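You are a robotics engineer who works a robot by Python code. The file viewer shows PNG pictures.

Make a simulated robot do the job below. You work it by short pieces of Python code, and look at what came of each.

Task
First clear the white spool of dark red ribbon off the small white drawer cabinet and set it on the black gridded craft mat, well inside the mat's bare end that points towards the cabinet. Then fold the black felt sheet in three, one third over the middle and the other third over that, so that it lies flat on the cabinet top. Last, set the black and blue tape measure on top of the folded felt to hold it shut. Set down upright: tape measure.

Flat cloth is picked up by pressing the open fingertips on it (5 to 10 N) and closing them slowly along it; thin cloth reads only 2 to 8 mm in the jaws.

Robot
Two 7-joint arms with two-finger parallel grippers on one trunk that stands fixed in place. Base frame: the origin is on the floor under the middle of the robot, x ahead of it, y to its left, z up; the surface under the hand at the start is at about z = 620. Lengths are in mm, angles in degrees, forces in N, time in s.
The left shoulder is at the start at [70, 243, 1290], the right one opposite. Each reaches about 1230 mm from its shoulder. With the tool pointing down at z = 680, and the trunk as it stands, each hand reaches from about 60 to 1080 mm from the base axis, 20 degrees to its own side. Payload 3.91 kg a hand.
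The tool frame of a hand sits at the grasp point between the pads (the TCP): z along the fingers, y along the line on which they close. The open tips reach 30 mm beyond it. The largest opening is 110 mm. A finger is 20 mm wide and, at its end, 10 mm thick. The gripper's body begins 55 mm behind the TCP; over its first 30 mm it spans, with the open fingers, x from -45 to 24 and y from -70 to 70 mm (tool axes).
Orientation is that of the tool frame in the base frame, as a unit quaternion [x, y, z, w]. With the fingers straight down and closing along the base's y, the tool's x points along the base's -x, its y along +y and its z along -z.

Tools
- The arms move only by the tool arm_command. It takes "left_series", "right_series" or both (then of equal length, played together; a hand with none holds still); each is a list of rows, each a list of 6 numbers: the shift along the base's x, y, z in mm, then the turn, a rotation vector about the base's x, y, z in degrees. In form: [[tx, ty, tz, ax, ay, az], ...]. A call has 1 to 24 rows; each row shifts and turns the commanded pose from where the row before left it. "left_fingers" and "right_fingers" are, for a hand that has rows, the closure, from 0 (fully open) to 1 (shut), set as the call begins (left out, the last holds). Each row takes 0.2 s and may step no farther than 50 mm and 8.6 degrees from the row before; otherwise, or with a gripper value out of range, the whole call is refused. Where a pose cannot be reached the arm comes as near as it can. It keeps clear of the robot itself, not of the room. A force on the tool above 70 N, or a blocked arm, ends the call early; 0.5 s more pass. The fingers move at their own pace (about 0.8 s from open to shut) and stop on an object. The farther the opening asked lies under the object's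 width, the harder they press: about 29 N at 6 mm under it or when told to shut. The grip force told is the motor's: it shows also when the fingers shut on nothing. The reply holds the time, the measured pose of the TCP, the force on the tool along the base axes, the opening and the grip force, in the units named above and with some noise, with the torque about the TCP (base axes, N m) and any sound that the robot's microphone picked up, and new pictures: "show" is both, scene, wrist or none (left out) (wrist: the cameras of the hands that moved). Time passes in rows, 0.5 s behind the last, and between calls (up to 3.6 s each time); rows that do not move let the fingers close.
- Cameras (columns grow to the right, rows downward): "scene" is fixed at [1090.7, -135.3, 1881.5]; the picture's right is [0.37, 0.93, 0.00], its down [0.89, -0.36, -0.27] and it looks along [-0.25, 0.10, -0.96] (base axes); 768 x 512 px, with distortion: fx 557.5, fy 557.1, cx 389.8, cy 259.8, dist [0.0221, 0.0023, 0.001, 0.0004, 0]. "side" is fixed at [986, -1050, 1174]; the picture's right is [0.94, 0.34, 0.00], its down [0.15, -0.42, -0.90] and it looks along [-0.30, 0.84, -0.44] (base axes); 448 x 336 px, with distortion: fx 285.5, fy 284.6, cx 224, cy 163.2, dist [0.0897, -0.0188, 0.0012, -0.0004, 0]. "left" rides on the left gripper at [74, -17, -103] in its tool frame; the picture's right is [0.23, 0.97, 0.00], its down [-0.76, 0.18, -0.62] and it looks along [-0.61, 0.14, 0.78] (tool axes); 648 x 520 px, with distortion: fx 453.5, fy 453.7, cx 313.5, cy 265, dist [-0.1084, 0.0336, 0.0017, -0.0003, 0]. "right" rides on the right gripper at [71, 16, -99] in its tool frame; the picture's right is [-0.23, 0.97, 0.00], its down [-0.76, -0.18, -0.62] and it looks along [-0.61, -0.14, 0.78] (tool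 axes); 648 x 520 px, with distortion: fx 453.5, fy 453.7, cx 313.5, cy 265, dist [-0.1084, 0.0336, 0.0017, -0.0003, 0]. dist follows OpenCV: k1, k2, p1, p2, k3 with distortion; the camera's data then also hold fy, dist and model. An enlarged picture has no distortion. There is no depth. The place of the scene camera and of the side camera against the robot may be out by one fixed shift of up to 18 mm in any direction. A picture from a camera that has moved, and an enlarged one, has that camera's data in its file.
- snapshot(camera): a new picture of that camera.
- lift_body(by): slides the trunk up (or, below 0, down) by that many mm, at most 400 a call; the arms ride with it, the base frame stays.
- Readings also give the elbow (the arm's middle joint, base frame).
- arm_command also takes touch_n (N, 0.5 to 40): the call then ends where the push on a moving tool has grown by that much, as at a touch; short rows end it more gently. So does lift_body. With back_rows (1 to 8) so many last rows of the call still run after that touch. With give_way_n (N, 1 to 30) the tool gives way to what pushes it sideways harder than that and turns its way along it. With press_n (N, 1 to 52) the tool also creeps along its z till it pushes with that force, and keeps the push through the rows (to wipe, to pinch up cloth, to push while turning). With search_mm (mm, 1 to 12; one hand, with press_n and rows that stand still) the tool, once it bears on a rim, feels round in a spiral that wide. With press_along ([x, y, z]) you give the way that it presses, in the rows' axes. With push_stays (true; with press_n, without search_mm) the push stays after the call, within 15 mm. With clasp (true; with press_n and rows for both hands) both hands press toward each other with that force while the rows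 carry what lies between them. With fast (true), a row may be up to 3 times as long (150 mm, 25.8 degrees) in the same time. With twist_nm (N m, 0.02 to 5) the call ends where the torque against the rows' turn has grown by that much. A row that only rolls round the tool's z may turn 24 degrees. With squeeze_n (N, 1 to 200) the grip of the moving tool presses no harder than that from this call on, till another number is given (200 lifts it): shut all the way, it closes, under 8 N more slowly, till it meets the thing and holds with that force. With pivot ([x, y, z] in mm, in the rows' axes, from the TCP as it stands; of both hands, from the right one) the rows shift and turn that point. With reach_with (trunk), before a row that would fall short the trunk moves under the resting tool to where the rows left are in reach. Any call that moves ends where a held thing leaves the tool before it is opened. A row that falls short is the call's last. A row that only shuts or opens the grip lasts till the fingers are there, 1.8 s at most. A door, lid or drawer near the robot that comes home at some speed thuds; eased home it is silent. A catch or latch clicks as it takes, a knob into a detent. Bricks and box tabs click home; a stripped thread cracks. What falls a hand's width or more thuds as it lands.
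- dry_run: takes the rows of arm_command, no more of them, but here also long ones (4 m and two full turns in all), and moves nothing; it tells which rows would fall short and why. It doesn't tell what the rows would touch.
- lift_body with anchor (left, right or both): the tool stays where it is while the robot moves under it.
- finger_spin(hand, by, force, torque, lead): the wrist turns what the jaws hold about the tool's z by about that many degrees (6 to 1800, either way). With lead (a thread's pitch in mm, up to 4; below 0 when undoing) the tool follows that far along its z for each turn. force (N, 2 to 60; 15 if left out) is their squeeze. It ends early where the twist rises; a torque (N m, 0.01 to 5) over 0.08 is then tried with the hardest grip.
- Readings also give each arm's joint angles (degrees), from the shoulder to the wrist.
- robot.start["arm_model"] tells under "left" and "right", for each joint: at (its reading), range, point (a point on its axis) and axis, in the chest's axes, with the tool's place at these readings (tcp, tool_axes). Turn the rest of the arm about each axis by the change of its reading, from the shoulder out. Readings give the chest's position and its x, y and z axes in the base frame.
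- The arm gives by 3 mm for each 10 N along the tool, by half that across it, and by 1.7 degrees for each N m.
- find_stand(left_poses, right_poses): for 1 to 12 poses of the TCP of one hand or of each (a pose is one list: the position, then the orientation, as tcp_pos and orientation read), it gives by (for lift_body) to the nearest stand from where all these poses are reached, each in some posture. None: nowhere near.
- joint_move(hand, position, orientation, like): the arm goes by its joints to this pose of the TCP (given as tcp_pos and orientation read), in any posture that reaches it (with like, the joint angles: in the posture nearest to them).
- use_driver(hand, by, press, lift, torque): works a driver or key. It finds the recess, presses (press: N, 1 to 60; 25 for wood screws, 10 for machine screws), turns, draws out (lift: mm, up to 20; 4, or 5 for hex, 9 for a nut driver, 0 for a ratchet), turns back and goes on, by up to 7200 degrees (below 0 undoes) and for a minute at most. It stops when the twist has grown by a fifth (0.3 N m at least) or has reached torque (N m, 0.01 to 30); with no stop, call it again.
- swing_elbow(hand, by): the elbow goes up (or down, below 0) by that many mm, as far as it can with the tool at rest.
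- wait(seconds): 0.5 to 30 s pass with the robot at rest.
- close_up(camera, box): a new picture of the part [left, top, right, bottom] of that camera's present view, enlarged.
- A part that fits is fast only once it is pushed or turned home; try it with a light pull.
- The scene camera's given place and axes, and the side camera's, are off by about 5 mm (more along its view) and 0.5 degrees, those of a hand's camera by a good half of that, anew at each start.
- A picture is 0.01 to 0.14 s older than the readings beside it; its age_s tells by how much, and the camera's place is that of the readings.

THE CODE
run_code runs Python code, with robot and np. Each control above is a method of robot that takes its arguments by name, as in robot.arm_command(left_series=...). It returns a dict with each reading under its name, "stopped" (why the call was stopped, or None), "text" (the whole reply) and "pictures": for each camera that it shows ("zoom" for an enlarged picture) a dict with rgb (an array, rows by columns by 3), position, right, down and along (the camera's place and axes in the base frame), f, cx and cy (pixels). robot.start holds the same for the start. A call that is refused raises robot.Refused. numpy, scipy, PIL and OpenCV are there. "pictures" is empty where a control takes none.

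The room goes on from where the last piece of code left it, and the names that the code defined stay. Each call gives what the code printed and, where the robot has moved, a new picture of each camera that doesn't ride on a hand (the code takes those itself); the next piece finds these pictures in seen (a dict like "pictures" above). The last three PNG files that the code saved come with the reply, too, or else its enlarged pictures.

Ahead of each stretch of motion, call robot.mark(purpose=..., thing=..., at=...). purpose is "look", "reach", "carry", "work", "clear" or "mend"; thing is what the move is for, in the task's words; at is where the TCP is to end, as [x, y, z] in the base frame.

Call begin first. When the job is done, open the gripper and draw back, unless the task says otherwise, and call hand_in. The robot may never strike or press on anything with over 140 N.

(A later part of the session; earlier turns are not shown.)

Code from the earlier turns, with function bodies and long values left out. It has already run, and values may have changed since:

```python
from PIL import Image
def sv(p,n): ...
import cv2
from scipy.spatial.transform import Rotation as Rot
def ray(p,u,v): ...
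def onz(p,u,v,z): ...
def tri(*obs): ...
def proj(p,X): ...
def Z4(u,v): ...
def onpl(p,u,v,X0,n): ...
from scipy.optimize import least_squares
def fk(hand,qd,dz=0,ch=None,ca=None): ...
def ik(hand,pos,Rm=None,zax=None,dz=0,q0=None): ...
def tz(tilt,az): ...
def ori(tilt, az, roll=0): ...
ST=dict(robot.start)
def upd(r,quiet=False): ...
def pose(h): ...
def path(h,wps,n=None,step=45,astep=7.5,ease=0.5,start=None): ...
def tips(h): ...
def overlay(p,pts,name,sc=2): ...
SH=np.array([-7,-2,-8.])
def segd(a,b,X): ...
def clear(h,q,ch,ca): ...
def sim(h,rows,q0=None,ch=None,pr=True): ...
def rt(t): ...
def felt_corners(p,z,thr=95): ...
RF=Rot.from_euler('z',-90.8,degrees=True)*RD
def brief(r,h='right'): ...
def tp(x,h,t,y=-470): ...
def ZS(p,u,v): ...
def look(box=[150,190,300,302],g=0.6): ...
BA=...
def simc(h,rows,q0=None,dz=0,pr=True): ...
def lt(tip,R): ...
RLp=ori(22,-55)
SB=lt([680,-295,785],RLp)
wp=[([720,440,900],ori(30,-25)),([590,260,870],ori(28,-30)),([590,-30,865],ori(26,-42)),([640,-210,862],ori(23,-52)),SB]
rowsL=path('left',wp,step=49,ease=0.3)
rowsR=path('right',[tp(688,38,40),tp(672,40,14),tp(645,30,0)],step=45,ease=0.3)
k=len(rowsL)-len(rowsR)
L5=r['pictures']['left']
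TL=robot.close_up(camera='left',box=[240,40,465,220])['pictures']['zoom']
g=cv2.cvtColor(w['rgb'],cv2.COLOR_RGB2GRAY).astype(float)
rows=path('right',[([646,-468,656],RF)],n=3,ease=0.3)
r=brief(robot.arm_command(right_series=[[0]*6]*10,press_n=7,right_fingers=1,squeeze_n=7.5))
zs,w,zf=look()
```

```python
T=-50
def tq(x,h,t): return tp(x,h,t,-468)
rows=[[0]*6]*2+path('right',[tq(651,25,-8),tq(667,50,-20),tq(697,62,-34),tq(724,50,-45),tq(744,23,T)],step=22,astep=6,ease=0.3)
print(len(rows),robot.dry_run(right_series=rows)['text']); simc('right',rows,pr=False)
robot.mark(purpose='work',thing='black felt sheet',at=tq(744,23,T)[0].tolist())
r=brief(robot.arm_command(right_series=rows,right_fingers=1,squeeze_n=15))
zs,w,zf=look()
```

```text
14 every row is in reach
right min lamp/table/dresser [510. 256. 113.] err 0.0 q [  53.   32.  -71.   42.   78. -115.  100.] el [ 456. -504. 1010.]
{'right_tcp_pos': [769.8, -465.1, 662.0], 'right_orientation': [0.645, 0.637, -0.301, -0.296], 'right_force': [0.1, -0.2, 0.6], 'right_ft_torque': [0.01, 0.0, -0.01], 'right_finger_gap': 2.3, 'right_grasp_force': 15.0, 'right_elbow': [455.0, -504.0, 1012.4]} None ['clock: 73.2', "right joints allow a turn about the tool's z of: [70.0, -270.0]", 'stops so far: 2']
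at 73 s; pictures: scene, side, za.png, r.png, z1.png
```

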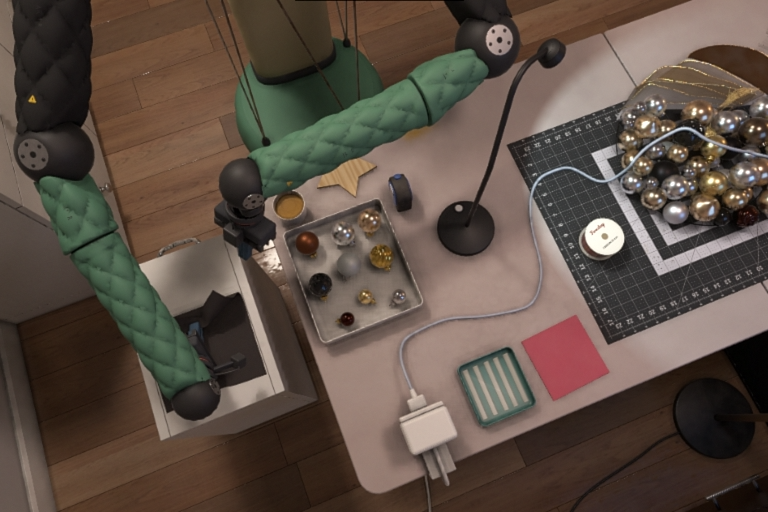

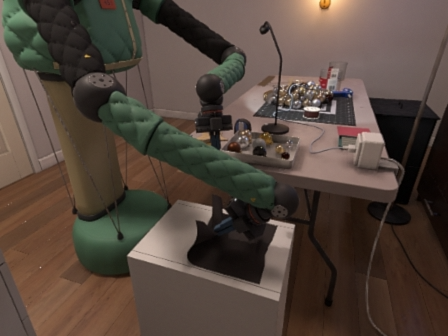

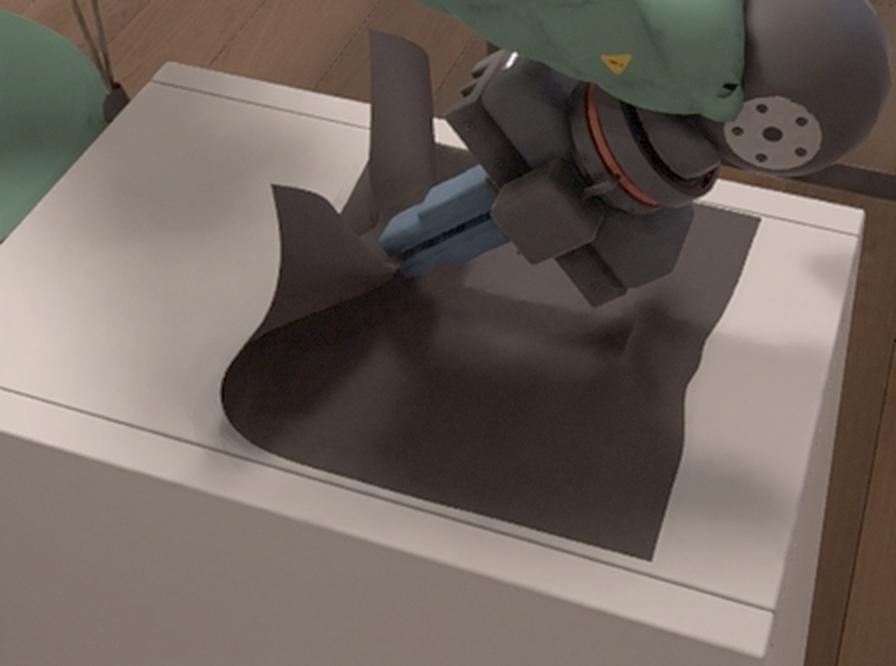

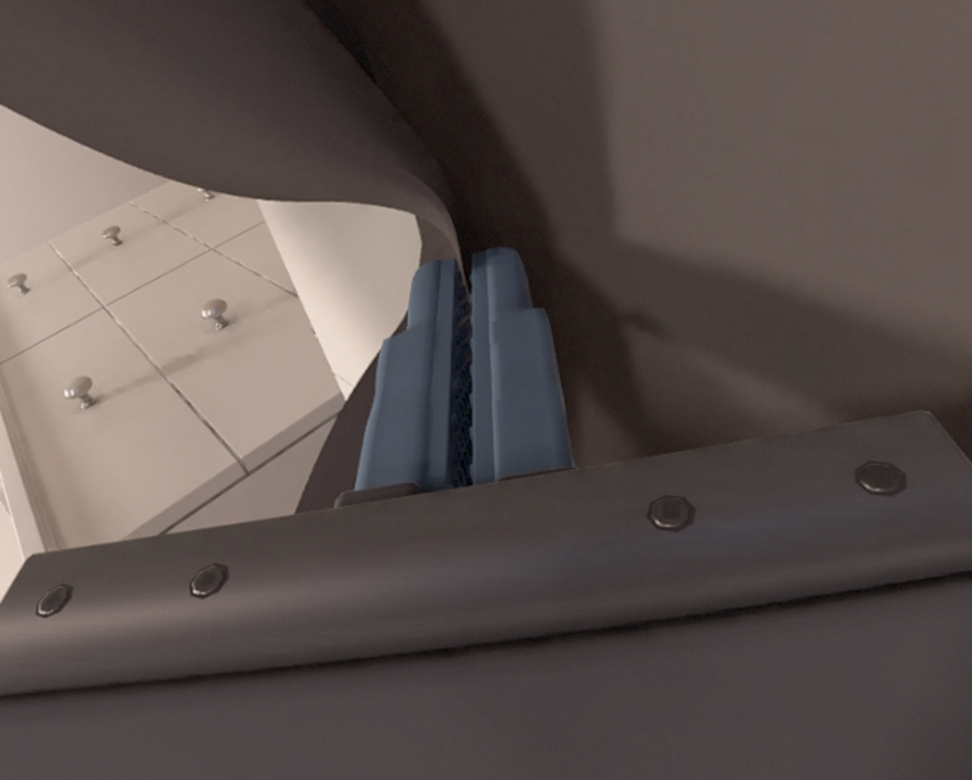

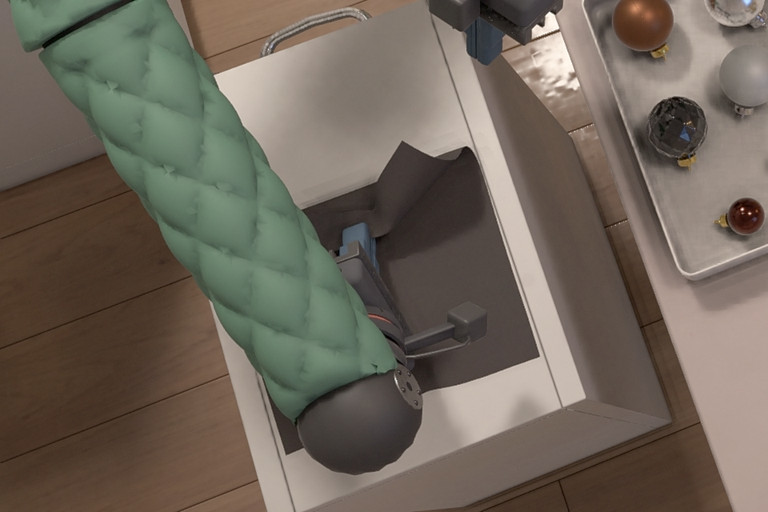

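```python
print('far corners',onz(zf,285,453,630)+SH,onz(zf,539,356,630)+SH, onz(*ZS(zs,654,560),630)+SH)
for uv in [(305,208),(340,196),(378,182),(468,147)]: print(uv,onz(zf,*uv,640)+SH,onz(zf,*uv,655)+SH)
print('corner L',tri((zf,403,141),ZS(zs,371,30))[0]+SH)
prof=[(654,560),(400,497),(300,468),(255,447),(230,425),(221,395),(230,365),(255,335),(274,300),(281,250),(273,184)]
pp=np.array([onpl(*ZS(zs,*uv),np.array([0,-577,0]),np.array([0,1,0]))+SH for uv in prof]);print(pp,np.cumsum(np.linalg.norm(np.diff(pp,axis=0),axis=1)))
Lw=robot.snapshot(camera='left')['pictures']['left'];Image.fromarray((255*(Lw['rgb']/255.)**0.6).astype(np.uint8)).resize((972,780)).save('l.png')
zz=robot.close_up(camera='scene',box=[160,270,250,340])['pictures']['zoom'];Image.fromarray((255*(zz['rgb']/255.)**0.55).astype(np.uint8)).save('z1.png')
zy=robot.close_up(camera='side',box=[175,188,265,270])['pictures']['zoom'];Image.fromarray((255*(zy['rgb']/255.)**0.55).astype(np.uint8)).resize((896,666),Image.LANCZOS).save('za.png')
```

```text
far corners [ 894.2 -579.8  622. ] [ 897.9 -355.3  622. ] [ 894.9 -577.3  622. ]
(305, 208) [ 701.6 -503.3  632. ] [ 706.2 -498.8  647. ]
(340, 196) [ 702.8 -471.8  632. ] [ 707.4 -467.7  647. ]
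(378, 182) [ 703.3 -437.2  632. ] [ 707.9 -433.6  647. ]
(468, 147) [ 702.8 -354.   632. ] [ 707.4 -351.4  647. ]
corner L [ 701.9 -388.9  710.1]
[[ 895.1 -579.   623.9]
 [ 789.8 -579.   618.9]
 [ 745.4 -579.   619.1]
 [ 725.  -579.   623.8]
 [ 714.  -579.   632.3]
 [ 710.8 -579.   647.8]
 [ 716.  -579.   665.8]
 [ 728.3 -579.   685.4]
 [ 737.7 -579.   706.2]
 [ 741.9 -579.   732.2]
 [ 739.9 -579.   763.2]] [105.5 149.9 170.8 184.7 200.5 219.2 242.4 265.1 291.5 322.5]
at 73 s; pictures: l.png, z1.png, za.png
```

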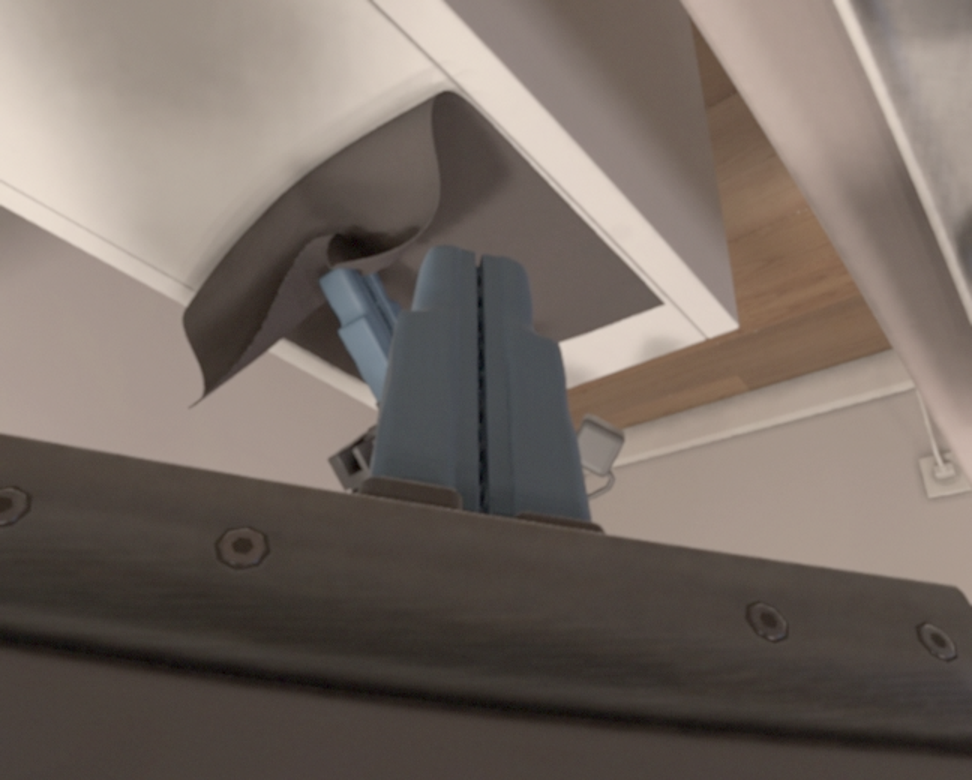

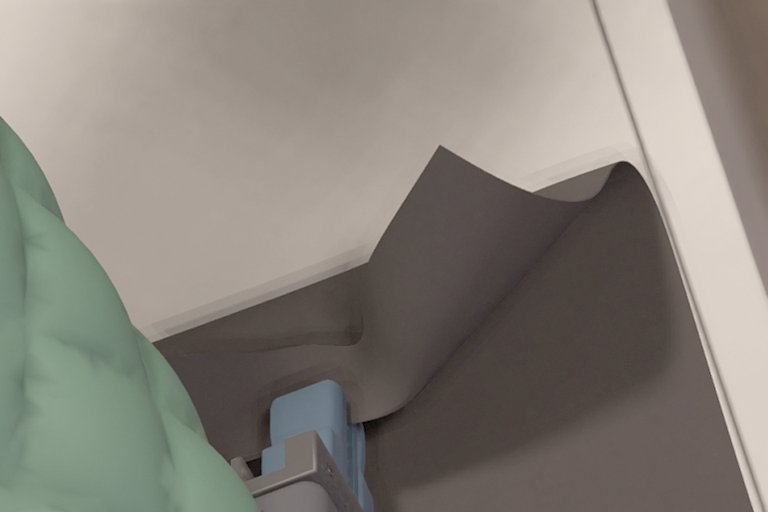

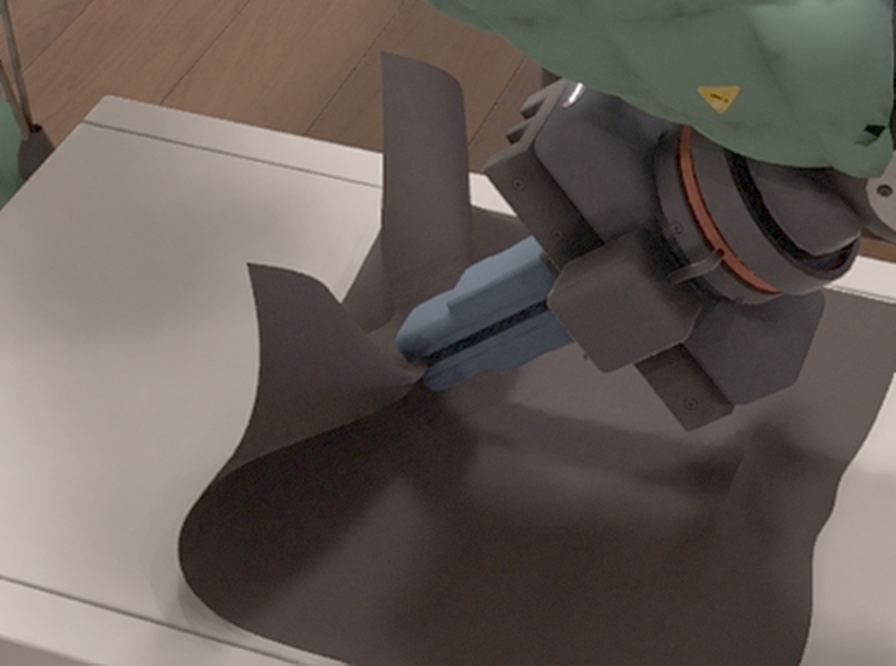

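```python
from scipy.spatial import cKDTree
def boxpts(x0,x1,y0,y1,z0,z1,s=8):
    g=np.meshgrid(*[np.linspace(a,b,max(2,int((b-a)/s)+1)) for a,b in((x0,x1),(y0,y1),(z0,z1))]);return np.stack([a.ravel() for a in g],1)
def handpts(h,gap=0):
    cy=-17 if h=='left' else 16
    return np.vstack([boxpts(-10,10,-gap/2-13,gap/2+13,-55,30),boxpts(-26,26,-57,57,-115,-55),boxpts(-50,-20,-20,20,-115,-70),boxpts(60,100,cy-18,cy+18,-130,-92),boxpts(-35,35,-35,35,-150,-115)])
def geom(h,q,p,R,gap=0):
    P,_=fk(h,q,ch=np.array(ST['chest position']),ca=np.array(ST['chest axes']).T);wr=p-190*R.as_matrix()[:,2]
    S=np.vstack([np.linspace(P[4],wr,25),np.linspace(P[3],P[4],8)]);rad=np.r_[np.linspace(55,45,24),52,np.full(8,62)]
    return R.apply(handpts(h,gap))+p,S,rad
def gapto(A,B):
    hh=cKDTree(A[0]).query(B[0])[0].min()
    ha=min((cKDTree(A[0]).query(B[1])[0]-B[2]).min(),(cKDTree(B[0]).query(A[1])[0]-A[2]).min())
    aa=(np.linalg.norm(A[1][:,None]-B[1][None],axis=2)-A[2][:,None]-B[2][None]).min()
    return [round(hh),round(ha),round(aa)]
GR=geom('right',ST['right_joint angles'],*pose('right'))
for y in (-430,-450):
  for tilt,az in ((22,-55),(30,-45),(30,-60),(35,-50),(35,-65)):
    w_=lt([706,y,626],ori(tilt,az));rows=path('left',[w_],step=49)
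    print(y,tilt,az,end=' ');q=simc('left',rows,pr=False);print('    gap',gapto(geom('left',q,*w_),GR),robot.dry_run(left_series=rows)['text'][:150])
```

```text
-430 22 -55 left min lamp/table/dresser [ 94.  95. 703.] err 0.0 q [ 53. -12. -91.  57.  46. -56.  22.] el [486.  91. 971.]
    gap [36, 69, 51] every row is in reach
-430 30 -45 left min lamp/table/dresser [ 96.  79. 711.] err 0.0 q [ 50. -10. -90.  62.  32. -53.  39.] el [474. 109. 949.]
    gap [39, 83, 75] every row is in reach
-430 30 -60 left min lamp/table/dresser [ 95.  75. 729.] err 0.0 q [ 52.  -9. -91.  61.  43. -48.  20.] el [486. 121. 959.]
    gap [36, 86, 83] every row is in reach
-430 35 -50 left min lamp/table/dresser [ 97.  66. 728.] err 0.0 q [ 49.  -8. -90.  64.  30. -47.  36.] el [473. 128. 941.]
    gap [38, 96, 96] every row is in reach
-430 35 -65 left min lamp/table/dresser [ 95.  62. 746.] err 0.0 q [ 51.  -7. -92.  63.  45. -41.  14.] el [486. 138. 954.]
    gap [36, 97, 103] every row is in reach
-450 22 -55 left min lamp/table/dresser [ 95. 102. 682.] err 0.0 q [ 53. -15. -91.  54.  47. -55.  21.] el [479.  67. 975.]
    gap [24, 57, 34] every row is in reach
-450 30 -45 left min lamp/table/dresser [ 97.  87. 690.] err 0.0 q [ 50. -13. -91.  59.  33. -52.  39.] el [470.  87. 954.]
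    gap [27, 73, 58] every row is in reach
-450 30 -60 left min lamp/table/dresser [ 95.  82. 708.] err 0.0 q [ 52. -11. -91.  58.  44. -47.  19.] el [481.  98. 962.]
    gap [25, 73, 66] every row is in reach
-450 35 -50 left min lamp/table/dresser [ 97.  73. 707.] err 0.0 q [ 49. -10. -91.  61.  30. -47.  36.] el [469. 106. 945.]
    gap [27, 85, 80] every row is in reach
-450 35 -65 left min lamp/table/dresser [ 95.  68. 725.] err 0.0 q [ 51.  -9. -91.  60.  45. -41.  13.] el [482. 116. 956.]
    gap [25, 83, 86] every row is in reach
at 73 s; pictures: scene, side
```

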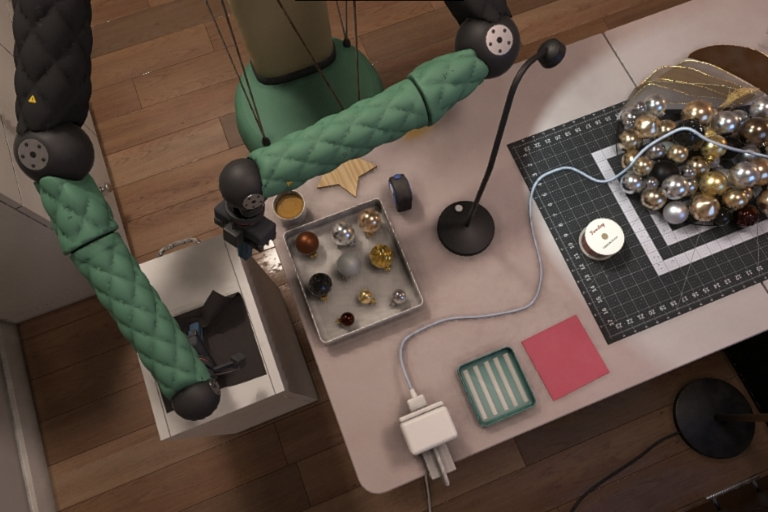

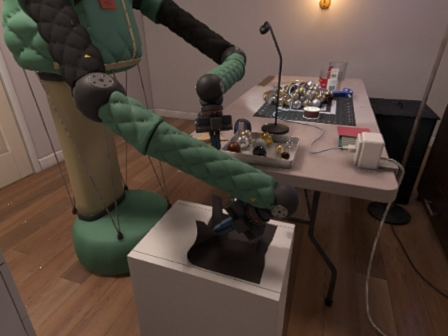

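```python
RLp=ori(28,-52)
wp=[lt([655,-375,715],ori(30,-52)),lt([688,-436,668],ori(30,-52)),lt([711,-450,652],RLp)]
rows=path('left',wp,step=30,ease=0.4)
p,R=pose('left');q=np.array(ST['left_joint angles'])
for row in rows+[[0,0,-26,0,0,0]]:
    q=sim('left',[row],q0=q,pr=False);p=p+row[:3];R=Rot.from_rotvec(np.radians(row[3:]))*R
    P,_=fk('left',q,ch=np.array(ST['chest position']),ca=np.array(ST['chest axes']).T)
    print(p.round(0),gapto(geom('left',q,p,R),GR),round(segd(P[4],P[5],BA).min()-25),clear('left',q,np.array(ST['chest position']),np.array(ST['chest axes']).T)[0])
print(robot.dry_run(left_series=rows)['text'])
robot.mark(purpose='work',thing='black felt sheet',at=lt([711,-450,627],RLp)[0].tolist())
r=brief(robot.arm_command(left_series=rows),'left')
def look2(box=[160,188,290,285],g=0.6,cam='left'):
    zs=robot.close_up(camera='side',box=box)['pictures']['zoom'];Image.fromarray((255*(zs['rgb']/255.)**g).astype(np.uint8)).resize((896,666),Image.LANCZOS).save('za.png')
    w=robot.snapshot(camera=cam)['pictures'][cam]; Image.fromarray((255*(w['rgb']/255.)**0.6).astype(np.uint8)).resize((972,780),Image.LANCZOS).save('r.png')
    zf=robot.close_up(camera='scene',box=[90,255,315,425])['pictures']['zoom']; Image.fromarray((255*(zf['rgb']/255.)**0.65).astype(np.uint8)).save('z1.png')
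    return zs,w,zf
zs,w,zf=look2()
```

```text
[ 668. -292.  803.] [165, 133, 175] 195 [96, 101, 143, 343, 368]
[ 661. -303.  793.] [158, 126, 164] 189 [106, 111, 152, 355, 382]
[ 654. -317.  780.] [149, 117, 151] 177 [120, 125, 163, 369, 397]
[ 649. -335.  765.] [139, 107, 137] 162 [136, 141, 175, 386, 416]
[ 646. -354.  748.] [129, 98, 122] 146 [154, 159, 190, 403, 435]
[ 648. -376.  731.] [111, 89, 106] 132 [171, 176, 203, 422, 454]
[ 658. -397.  715.] [84, 76, 88] 122 [187, 192, 215, 438, 469]
[ 670. -415.  702.] [60, 65, 74] 114 [200, 205, 226, 450, 480]
[ 681. -426.  692.] [42, 59, 62] 109 [211, 216, 234, 457, 487]
[ 692. -434.  685.] [27, 53, 52] 107 [220, 223, 241, 463, 491]
[ 702. -439.  678.] [14, 49, 44] 106 [227, 228, 246, 466, 493]
[ 702. -439.  652.] [22, 68, 53] 88 [242, 238, 254, 467, 494]
every row is in reach
{'left_tcp_pos': [701.4, -442.8, 677.7], 'left_orientation': [0.425, 0.873, -0.105, 0.217], 'left_force': [-0.4, -0.8, -0.6], 'left_ft_torque': [-0.01, 0.02, 0.01], 'left_finger_gap': 0.0, 'left_grasp_force': 0.1, 'left_elbow': [481.5, 92.8, 972.0]} None ['clock: 76.0', "left joints allow a turn about the tool's z of: [220.0, -80.0]", 'stops so far: 2']
at 76 s; pictures: scene, side, za.png, r.png, z1.png
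```

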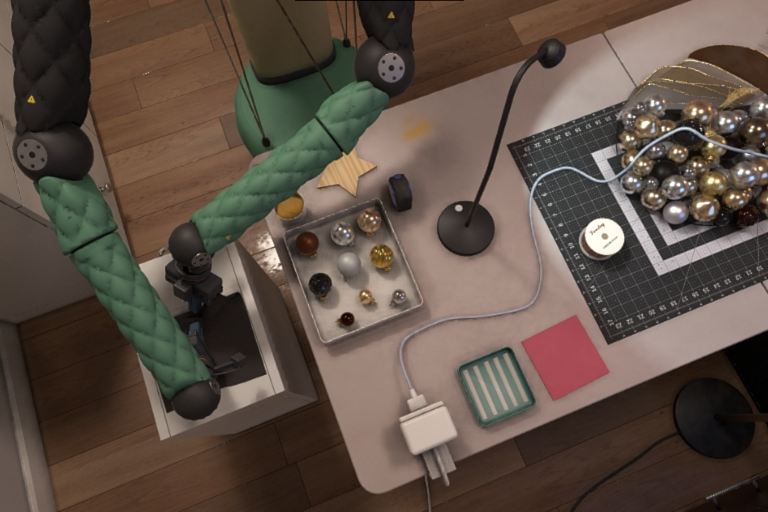

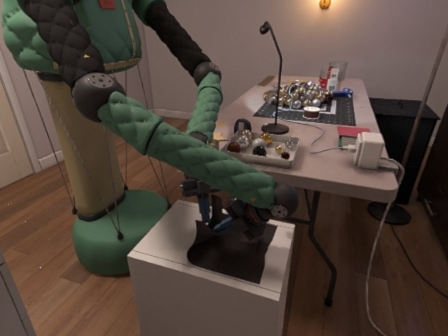

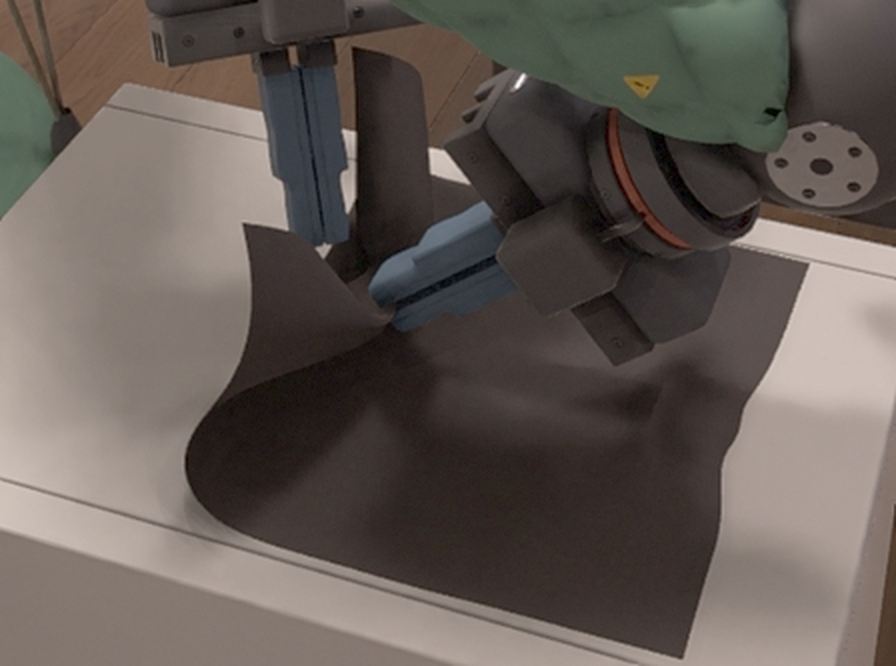

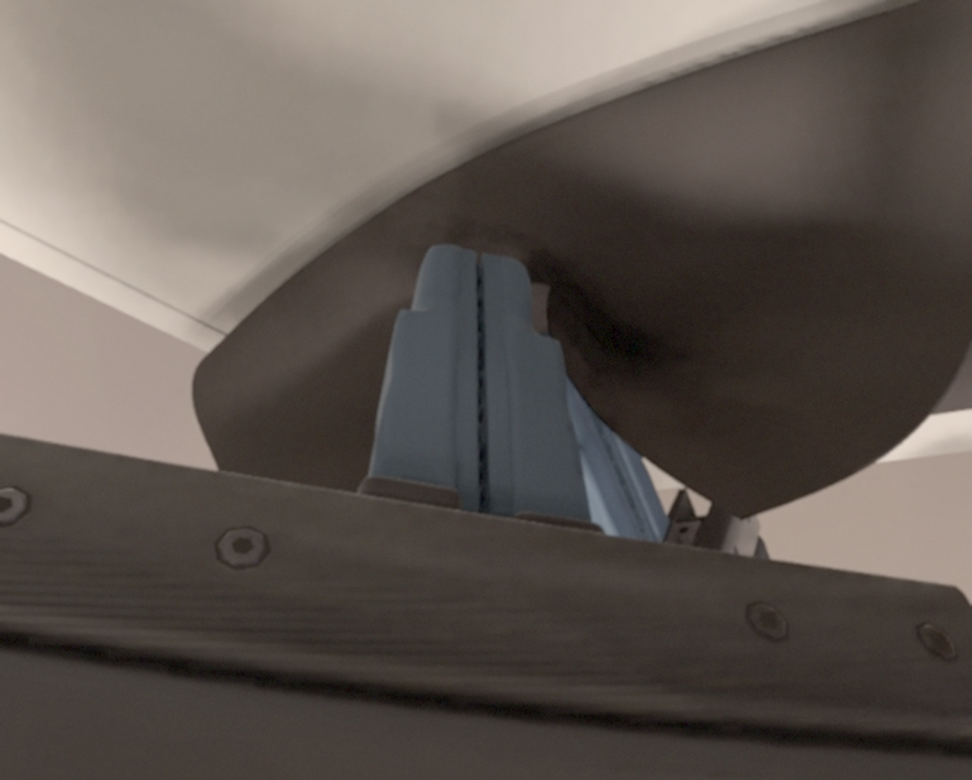

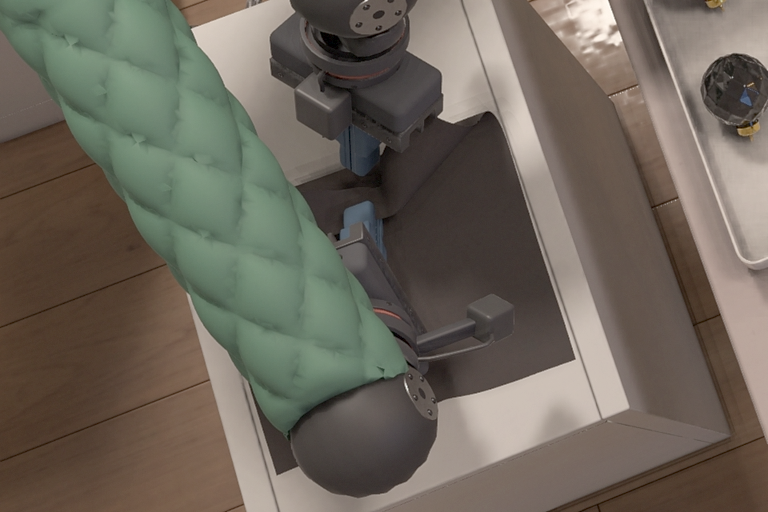

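```python
r=brief(robot.arm_command(left_series=[[1,0,-6,0,0,0]]*3+[[0,0,-2.5,0,0,0]]*6,touch_n=5),'left')
assert r['stopped'] and r['left_tcp_pos'][2]<660
r=brief(robot.arm_command(left_series=[[0]*6]*4,press_n=12,press_along=[0,0,-1],push_stays=True),'left')
zs,w,zf=look2()
```

```text
{'left_tcp_pos': [705.9, -441.2, 652.8], 'left_orientation': [0.425, 0.873, -0.104, 0.217], 'left_force': [0.1, 0.0, 1.8], 'left_ft_torque': [0.0, -0.01, 0.04], 'left_finger_gap': 0.0, 'left_grasp_force': 0.1, 'left_elbow': [472.6, 84.6, 965.9]} stopped in row 9 (left hand): the force on the tool changed by as much as was asked; the commanded pose now lies on the row's line, as far along as the tool got ['clock: 78.4', "left joints allow a turn about the tool's z of: [220.0, -80.0]", 'stops so far: 2', "stopped in row 9 (left hand): the force on the tool changed by as much as was asked; the commanded pose now lies on the row's line, as far along as the tool got"]
{'left_tcp_pos': [705.7, -441.0, 652.3], 'left_orientation': [0.425, 0.872, -0.106, 0.219], 'left_force': [0.8, -0.6, 12.4], 'left_mean force': [1.03, -0.48, 9.3], 'left_still pressing with': 12, 'left_ft_torque': [-0.06, -0.11, -0.01], 'left_finger_gap': 0.0, 'left_grasp_force': 0.3, 'left_elbow': [472.8, 86.1, 963.4]} None ['clock: 79.4', "left joints allow a turn about the tool's z of: [220.0, -70.0]", 'stops so far: 2']
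at 79 s; pictures: scene, side, za.png, r.png, z1.png
```

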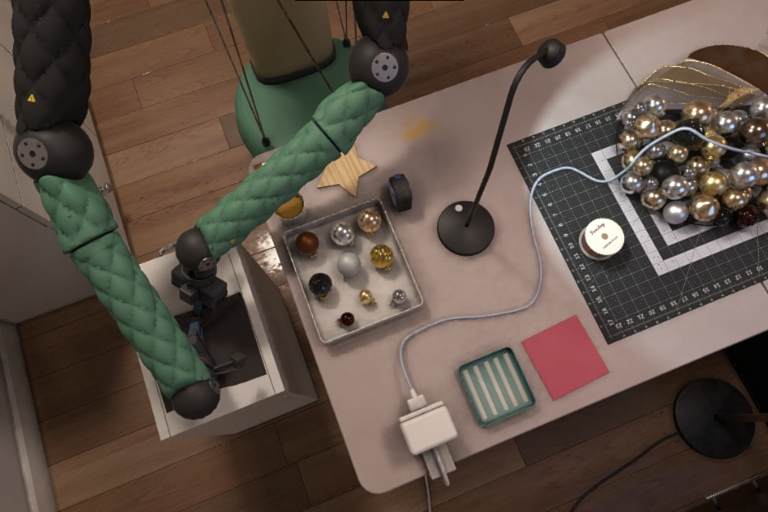

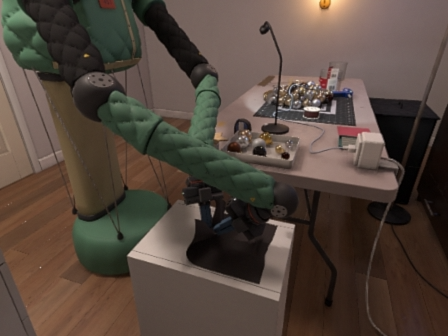

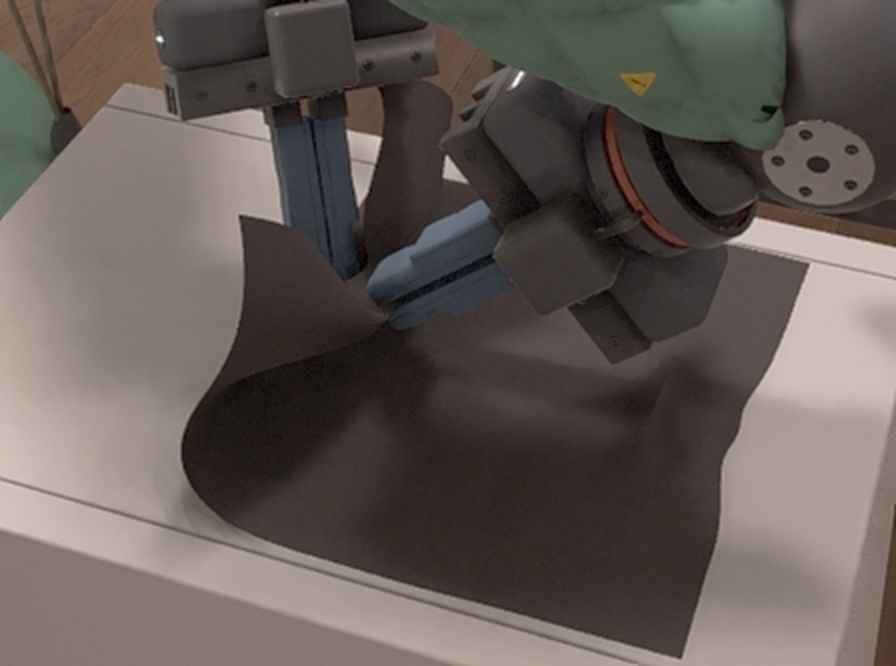

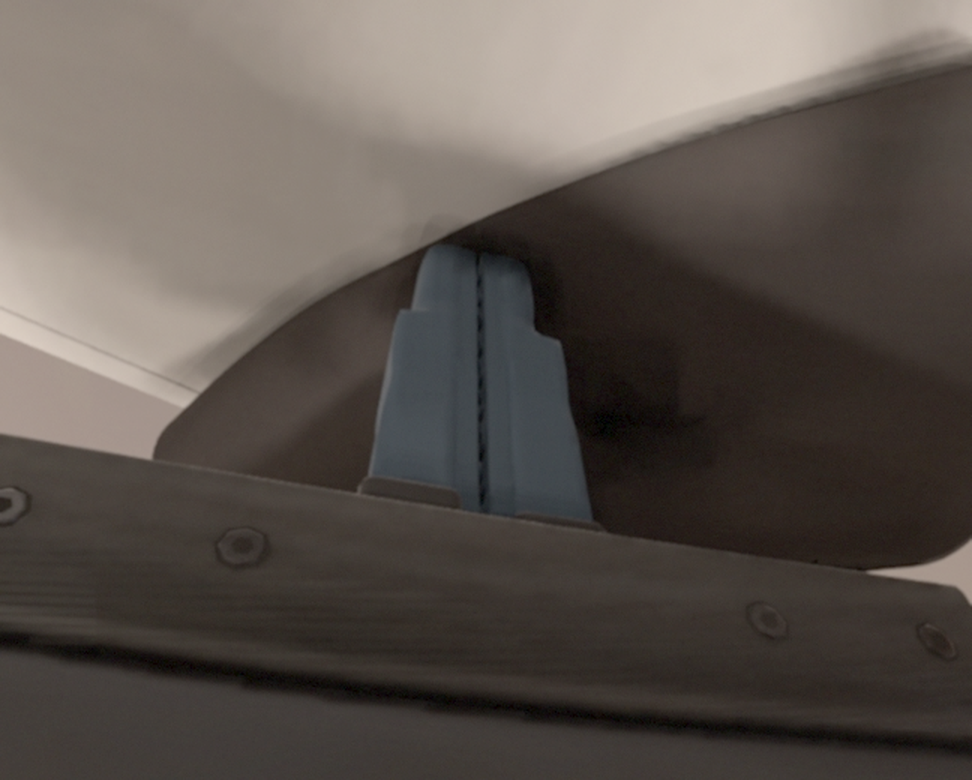

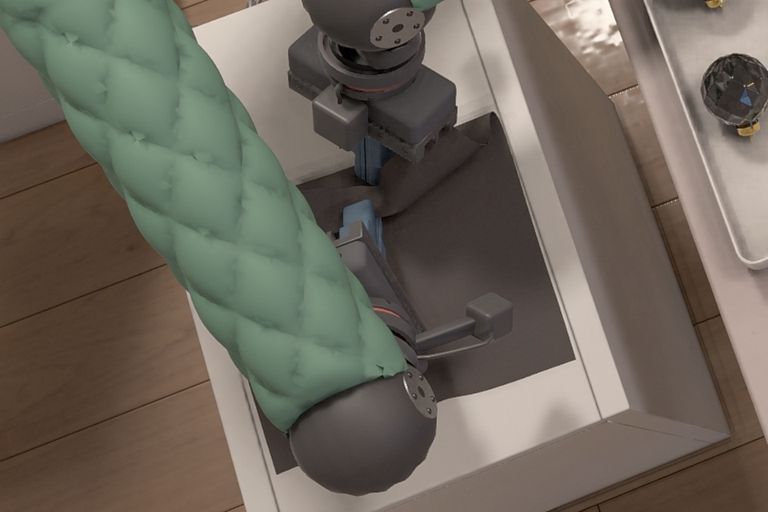

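```python
rows=[[0]*6]*2+path('right',[tq(785,28,-42),tp(818,50,-28,-480),tp(822,80,-18,-500)],step=25,ease=0.3)
print(len(rows),robot.dry_run(right_series=rows)['text']); simc('right',rows,pr=False)
robot.mark(purpose='clear',thing='black felt sheet',at=tp(822,80,-18,-500)[0].tolist())
r=brief(robot.arm_command(right_series=rows,right_fingers=0.88));print(ST['left_force'],ST['left_tcp_pos'])
zs,w,zf=look2()
```

```text
9 every row is in reach
right min lamp/table/dresser [511. 269. 245.] err 0.0 q [ 54.  44. -67.  63.  73. -93. 106.] el [ 411. -598. 1056.]
{'right_tcp_pos': [830.0, -499.6, 730.0], 'right_orientation': [0.702, 0.695, -0.113, -0.111], 'right_force': [-0.1, -0.5, -0.1], 'right_ft_torque': [0.02, -0.02, -0.03], 'right_finger_gap': 13.3, 'right_grasp_force': 0.0, 'right_elbow': [408.2, -594.1, 1057.9]} None ['clock: 87.2', "right joints allow a turn about the tool's z of: [70.0, -270.0]", 'stops so far: 2']
[0.6, -0.3, 12.1] [705.7, -441.0, 652.3]
at 87 s; pictures: scene, side, za.png, r.png, z1.png
```

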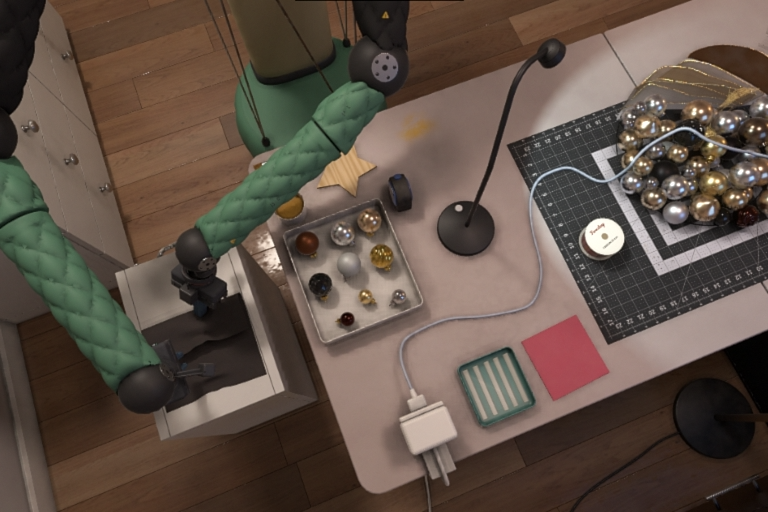

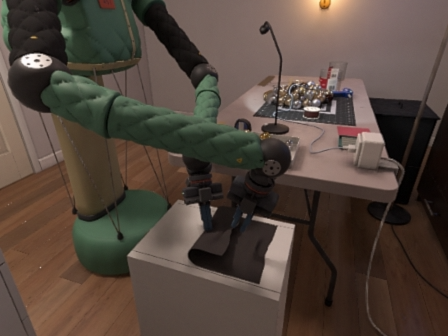

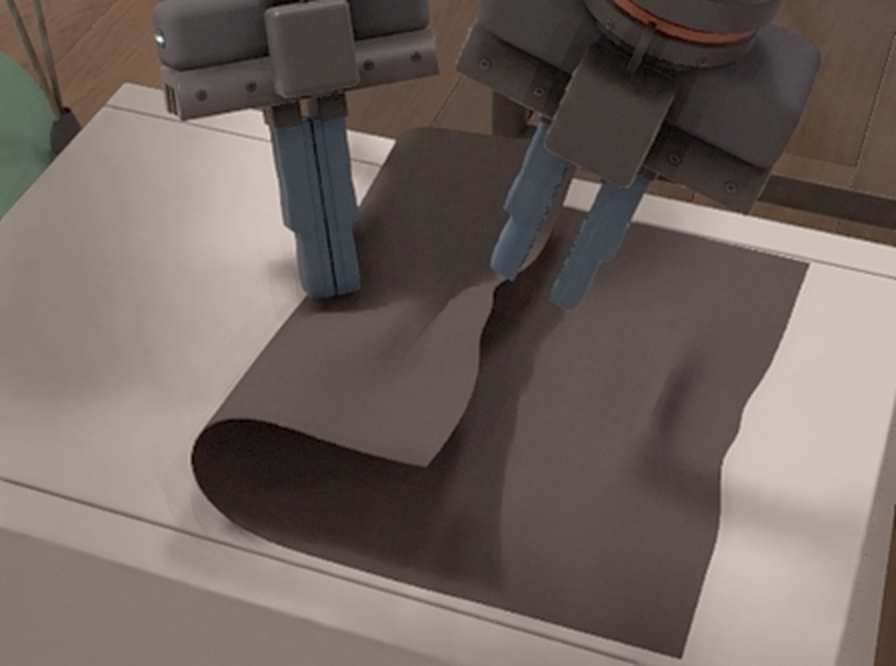

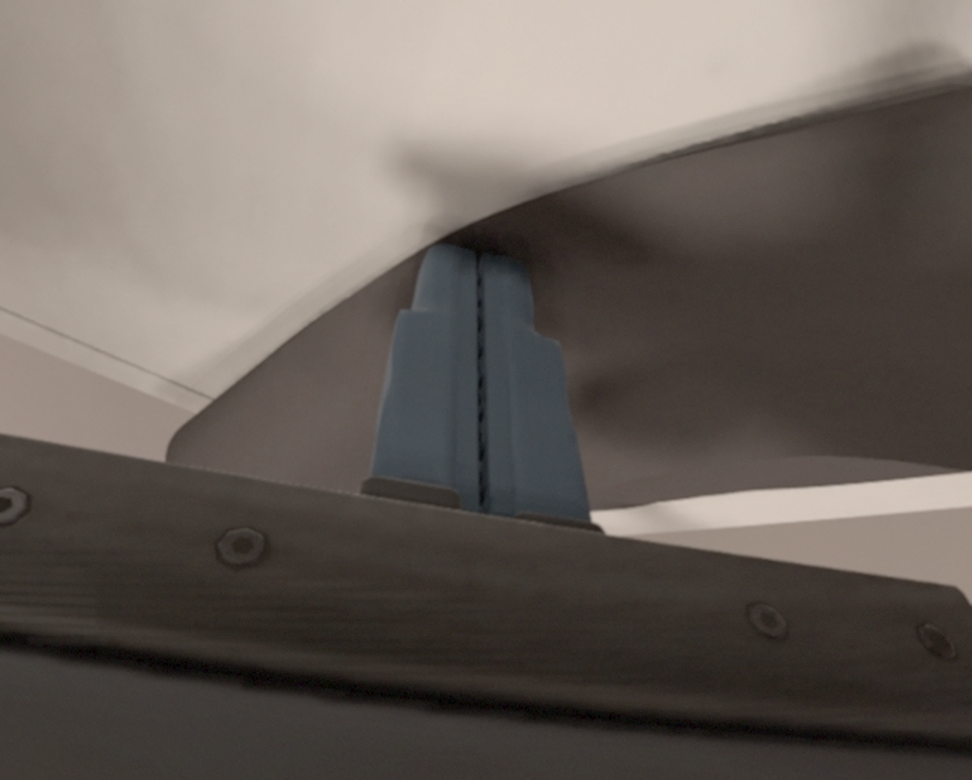

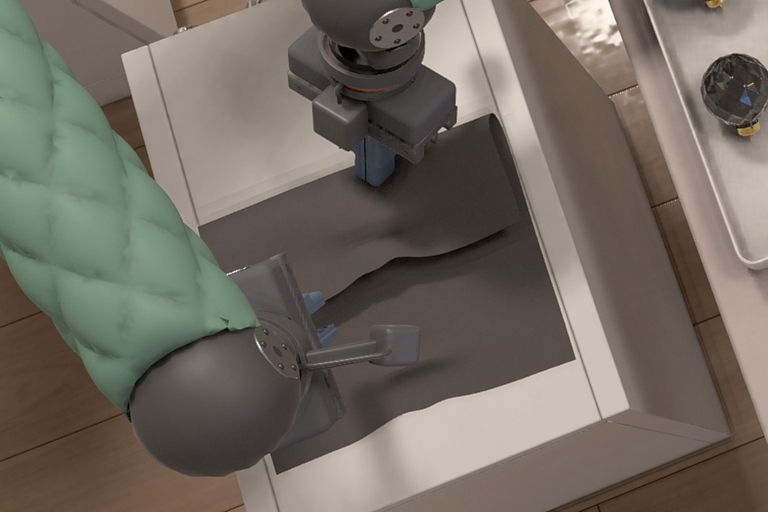

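```python
for uv in [(199,226),(280,195),(352,170),(455,127),(492,113)]: print('fold',onz(zf,*uv,633)+SH,onz(zf,*uv,650)+SH)
print('flap corner R',onpl(*ZS(zs,427,466),np.array([0,-570,0]),np.array([0,1,0]))+SH)
GL=geom('left',ST['left_joint angles'],*pose('left'))
def rl_(lean,yaw=0,t=0): return Rot.from_euler('x',lean,degrees=True)*Rot.from_euler('z',yaw,degrees=True)*rt(t)
for y in (-490,-505):
  for lean,yaw,t in ((0,-55,0),(10,-45,0),(20,0,0),(15,-30,0),(10,-45,-10),(15,0,-15),(10,-20,-20)):
    R_=rl_(lean,yaw,t);w_=lt([711,y,650],R_);rows=path('right',[w_],step=49)
    print(y,lean,yaw,t,end=' ');q=simc('right',rows,pr=False);g1=gapto(geom('right',q,*w_),GL)
    w2=lt([711,y,625],R_);q=sim('right',[[0,0,-25,0,0,0]],q0=q,pr=False);g2=gapto(geom('right',q,*w2),GL);print('    gap',g1,g2,end=' ')
    simc('right',[[0,-20,0,0,0,0]]*4,q0=q,pr=False)
```

```text
fold [ 701.7 -583.2  625. ] [ 706.9 -577.1  642. ]
fold [ 701.8 -520.8  625. ] [ 707.  -515.6  642. ]
fold [ 703.7 -465.4  625. ] [ 708.8 -461.   642. ]
fold [ 701.1 -383.7  625. ] [ 706.3 -380.4  642. ]
fold [ 701.2 -354.5  625. ] [ 706.4 -351.5  642. ]
flap corner R [ 800.3 -572.   671.5]
-490 0 -55 0 right min lamp/table/dresser [547. 289. 139.] err 0.1 q [ 29.  55. -49.  90.  58. -77. 172.] el [ 256. -671. 1008.]
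    gap [1, 28, 39] [1, 34, 32] right min lamp/table/dresser [587. 299. 122.] err 0.0 q [ 28.  57. -48.  82.  61. -73. 164.] el [ 244. -682. 1017.]
-490 10 -45 0 right min lamp/table/dresser [548. 323. 155.] err 0.0 q [ 35.  59. -58.  87.  74. -68. 157.] el [ 263. -692. 1047.]
    gap [3, 45, 71] [2, 52, 66] right min lamp/table/dresser [602. 334. 140.] err 0.0 q [ 34.  60. -57.  79.  78. -65. 148.] el [ 254. -698. 1051.]
-490 20 0 0 right min lamp/table/dresser [549. 336. 147.] err 0.0 q [ 34.  60. -57.  84.  86. -64. 103.] el [ 257. -696. 1050.]
    gap [21, 41, 103] [8, 47, 100] right min lamp/table/dresser [609. 368. 133.] err 0.0 q [ 33.  60. -56.  75.  91. -64.  93.] el [ 251. -698. 1049.]
-490 15 -30 0 right min lamp/table/dresser [549. 332. 151.] err 0.0 q [ 35.  59. -57.  86.  80. -66. 138.] el [ 259. -694. 1049.]
    gap [12, 59, 87] [6, 66, 83] right min lamp/table/dresser [603. 351. 137.] err 0.0 q [ 33.  60. -56.  77.  84. -64. 128.] el [ 252. -698. 1051.]
-490 10 -45 -10 right min lamp/table/dresser [549. 336. 154.] err 0.0 q [ 36.  57. -57.  81.  84. -73. 150.] el [ 278. -681. 1039.]
    gap [7, 67, 103] [6, 75, 100] right min lamp/table/dresser [607. 355. 140.] err 0.0 q [ 36.  57. -56.  72.  87. -73. 140.] el [ 273. -683. 1040.]
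-490 15 0 -15 right min lamp/table/dresser [549. 331. 168.] err 0.0 q [ 41.  54. -61.  77.  85. -81. 104.] el [ 307. -666. 1040.]
    gap [22, 58, 109] [14, 67, 106] right min lamp/table/dresser [592. 346. 156.] err 0.0 q [ 40.  55. -61.  68.  87. -81.  94.] el [ 304. -668. 1040.]
-490 10 -20 -20 right min lamp/table/dresser [551. 334. 168.] err 0.0 q [ 41.  53. -60.  74.  87. -85. 122.] el [ 317. -656. 1033.]
    gap [18, 79, 119] [12, 89, 113] right min lamp/table/dresser [598. 351. 157.] err 0.0 q [ 41.  53. -60.  64.  88. -85. 113.] el [ 316. -657. 1033.]
-505 0 -55 0 right min lamp/table/dresser [548. 303. 149.] err 0.0 q [ 33.  57. -54.  89.  61. -74. 172.] el [ 261. -682. 1029.]
    gap [2, 40, 52] [1, 42, 46] right min lamp/table/dresser [602. 313. 133.] err 0.0 q [ 31.  59. -53.  81.  64. -70. 164.] el [ 250. -691. 1036.]
-505 10 -45 0 right min lamp/table/dresser [549. 333. 154.] err 0.0 q [ 35.  59. -58.  86.  75. -67. 156.] el [ 261. -695. 1051.]
    gap [5, 58, 85] [7, 65, 80] right min lamp/table/dresser [617. 348. 140.] err 0.0 q [ 34.  60. -57.  78.  79. -65. 146.] el [ 253. -700. 1054.]
-505 20 0 0 right min lamp/table/dresser [551. 339. 147.] err 0.0 q [ 34.  60. -57.  83.  87. -64. 102.] el [ 254. -698. 1052.]
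    gap [31, 52, 117] [19, 59, 115] right min lamp/table/dresser [624. 382. 133.] err 0.0 q [ 33.  60. -56.  74.  91. -64.  91.] el [ 251. -699. 1051.]
-505 15 -30 0 right min lamp/table/dresser [550. 338. 151.] err 0.0 q [ 34.  60. -57.  85.  81. -66. 136.] el [ 257. -697. 1052.]
    gap [25, 73, 101] [15, 79, 98] right min lamp/table/dresser [618. 365. 137.] err 0.0 q [ 33.  60. -56.  76.  85. -65. 126.] el [ 251. -700. 1053.]
-505 10 -45 -10 right min lamp/table/dresser [549. 339. 154.] err 0.0 q [ 36.  57. -57.  80.  84. -74. 148.] el [ 276. -683. 1042.]
    gap [17, 79, 117] [16, 87, 114] right min lamp/table/dresser [622. 369. 140.] err 0.0 q [ 36.  57. -56.  71.  87. -73. 138.] el [ 273. -685. 1042.]
-505 15 0 -15 right min lamp/table/dresser [552. 337. 167.] err 0.0 q [ 41.  55. -61.  76.  86. -81. 102.] el [ 305. -669. 1042.]
    gap [35, 66, 122] [24, 75, 119] right min lamp/table/dresser [606. 361. 156.] err 0.0 q [ 40.  55. -61.  66.  87. -81.  92.] el [ 303. -669. 1042.]
-505 10 -20 -20 right min lamp/table/dresser [553. 339. 168.] err 0.0 q [ 41.  53. -60.  72.  87. -85. 121.] el [ 315. -659. 1035.]
    gap [32, 92, 131] [26, 101, 126] right min lamp/table/dresser [613. 365. 157.] err 0.0 q [ 41.  53. -60.  63.  88. -85. 111.] el [ 316. -658. 1035.]
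at 87 s; pictures: none, as the robot has not moved
```

```python
def swing(h,by,q0=None):
    q0=np.array(ST[h+'_joint angles']) if q0 is None else q0
    ch=np.array(ST['chest position']);ca=np.array(ST['chest axes']).T;P0_,R0_=fk(h,q0,ch=ch,ca=ca)
    def f(x):
        P,Rm=fk(h,x,ch=ch,ca=ca);return np.r_[P[-1]-P0_[-1],Rot.from_matrix(Rm@R0_.T).as_rotvec()*300,P[3][2]-P0_[3][2]-by]
    return least_squares(f,q0).x
RC=rl_(20)
for by in (-90,-130):
    q=swing('right',by);print(by,q)
    rows=path('right',[lt([760,-510,690],rl_(15,0,-6)),lt([711,-502,660],RC),lt([711,-502,625],RC)]);q=simc('right',rows,q0=q,pr=False)
    print(gapto(geom('right',q,*lt([711,-502,625],RC)),GL))
    q=simc('right',[[0,-20,0,0,0,0]]*4,q0=q,pr=False)
    rows=path('right',[lt([730,-570,680],RC),tp(865,40,0),tp(865,0,0)],start=lt([711,-582,625],RC));q=simc('right',rows,q0=q,pr=False)
    rows=path('right',[tp(865,25,8),tp(848,52,25),tp(818,66,45),tp(785,55,60),tp(765,25,66)],start=tp(865,0,0),step=25);q=simc('right',rows,q0=q,pr=False)
```

```text
-90 [  40.6   36.3  -35.9   63.1   50.8 -105.1   99.8]
right min lamp/table/dresser [555. 340. 102.] err 0.0 q [ 15.  43. -18.  81.  65. -83.  95.] el [ 208. -606.  907.]
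[17, 56, 112]
right min lamp/table/dresser [621. 380.  72.] err 0.0 q [ 16.  46. -16.  74.  68. -83.  88.] el [ 211. -624.  926.]
right min lamp/table/dresser [518. 273.  74.] err 0.0 q [ 35.  33. -33.  63.  43. -84. 100.] el [ 365. -522.  926.]
right min lamp/table/dresser [512. 253. 128.] err 0.0 q [ -5.  32.  -7.  94.   7. -20. 117.] el [  66. -524.  823.]
-130 [  36.5   30.1  -21.3   63.1   37.1 -110.4   93.9]
right min lamp/table/dresser [555. 327. 154.] err 0.0 q [ 12.  32.  -2.  81.  51. -94.  89.] el [ 205. -527.  845.]
[17, 56, 104]
right min lamp/table/dresser [621. 372. 115.] err 0.0 q [ 14.  35.   0.  74.  53. -93.  82.] el [ 214. -555.  867.]
right min lamp/table/dresser [518. 263. 114.] err 0.0 q [ 32.  26. -18.  63.  31. -89.  93.] el [ 358. -473.  888.]
right min lamp/table/dresser [512. 253. 204.] err 0.0 q [ -6.  25.  -0.  94.  19. -21.  97.] el [  60. -472.  796.]
at 87 s; pictures: none, as the robot has not moved
```

```python
robot.mark(purpose='reach',thing='black felt sheet',at=lt([711,-502,652],RC)[0].tolist())
r=brief(robot.swing_elbow(hand='right',by=-130))
rows=path('right',[lt([760,-510,692],rl_(15,0,-6)),lt([711,-502,660],RC)],step=30,ease=0.4);q=simc('right',rows,pr=False)
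print(robot.dry_run(right_series=rows)['text'])
assert ST['right_elbow'][1]>-520
r=brief(robot.arm_command(right_series=rows,right_fingers=1));print(ST['left_force'])
zs,w,zf=look2(cam='right')
```

```text
{'right_tcp_pos': [829.7, -499.5, 729.9], 'right_orientation': [0.702, 0.694, -0.112, -0.112], 'right_force': [0.1, -0.1, 0.1], 'right_ft_torque': [0.0, -0.01, 0.0], 'right_finger_gap': 13.3, 'right_grasp_force': 0.1, 'right_elbow': [379.4, -501.5, 928.4]} None ['clock: 89.1', 'stops so far: 2']
right min lamp/table/dresser [554. 327. 154.] err 0.0 q [ 12.  33.  -1.  84.  52. -97.  91.] el [ 203. -534.  849.]
every row is in reach
{'right_tcp_pos': [711.2, -514.4, 688.6], 'right_orientation': [0.703, 0.69, 0.123, -0.121], 'right_force': [-0.2, -0.5, 0.4], 'right_ft_torque': [0.03, 0.02, -0.02], 'right_finger_gap': 0.2, 'right_grasp_force': 22.2, 'right_elbow': [205.7, -530.6, 851.8]} None ['clock: 90.9', "right joints allow a turn about the tool's z of: [120.0, -270.0]", 'stops so far: 2']
[0.2, 0.4, 12.2]
at 91 s; pictures: scene, side, za.png, r.png, z1.png
```

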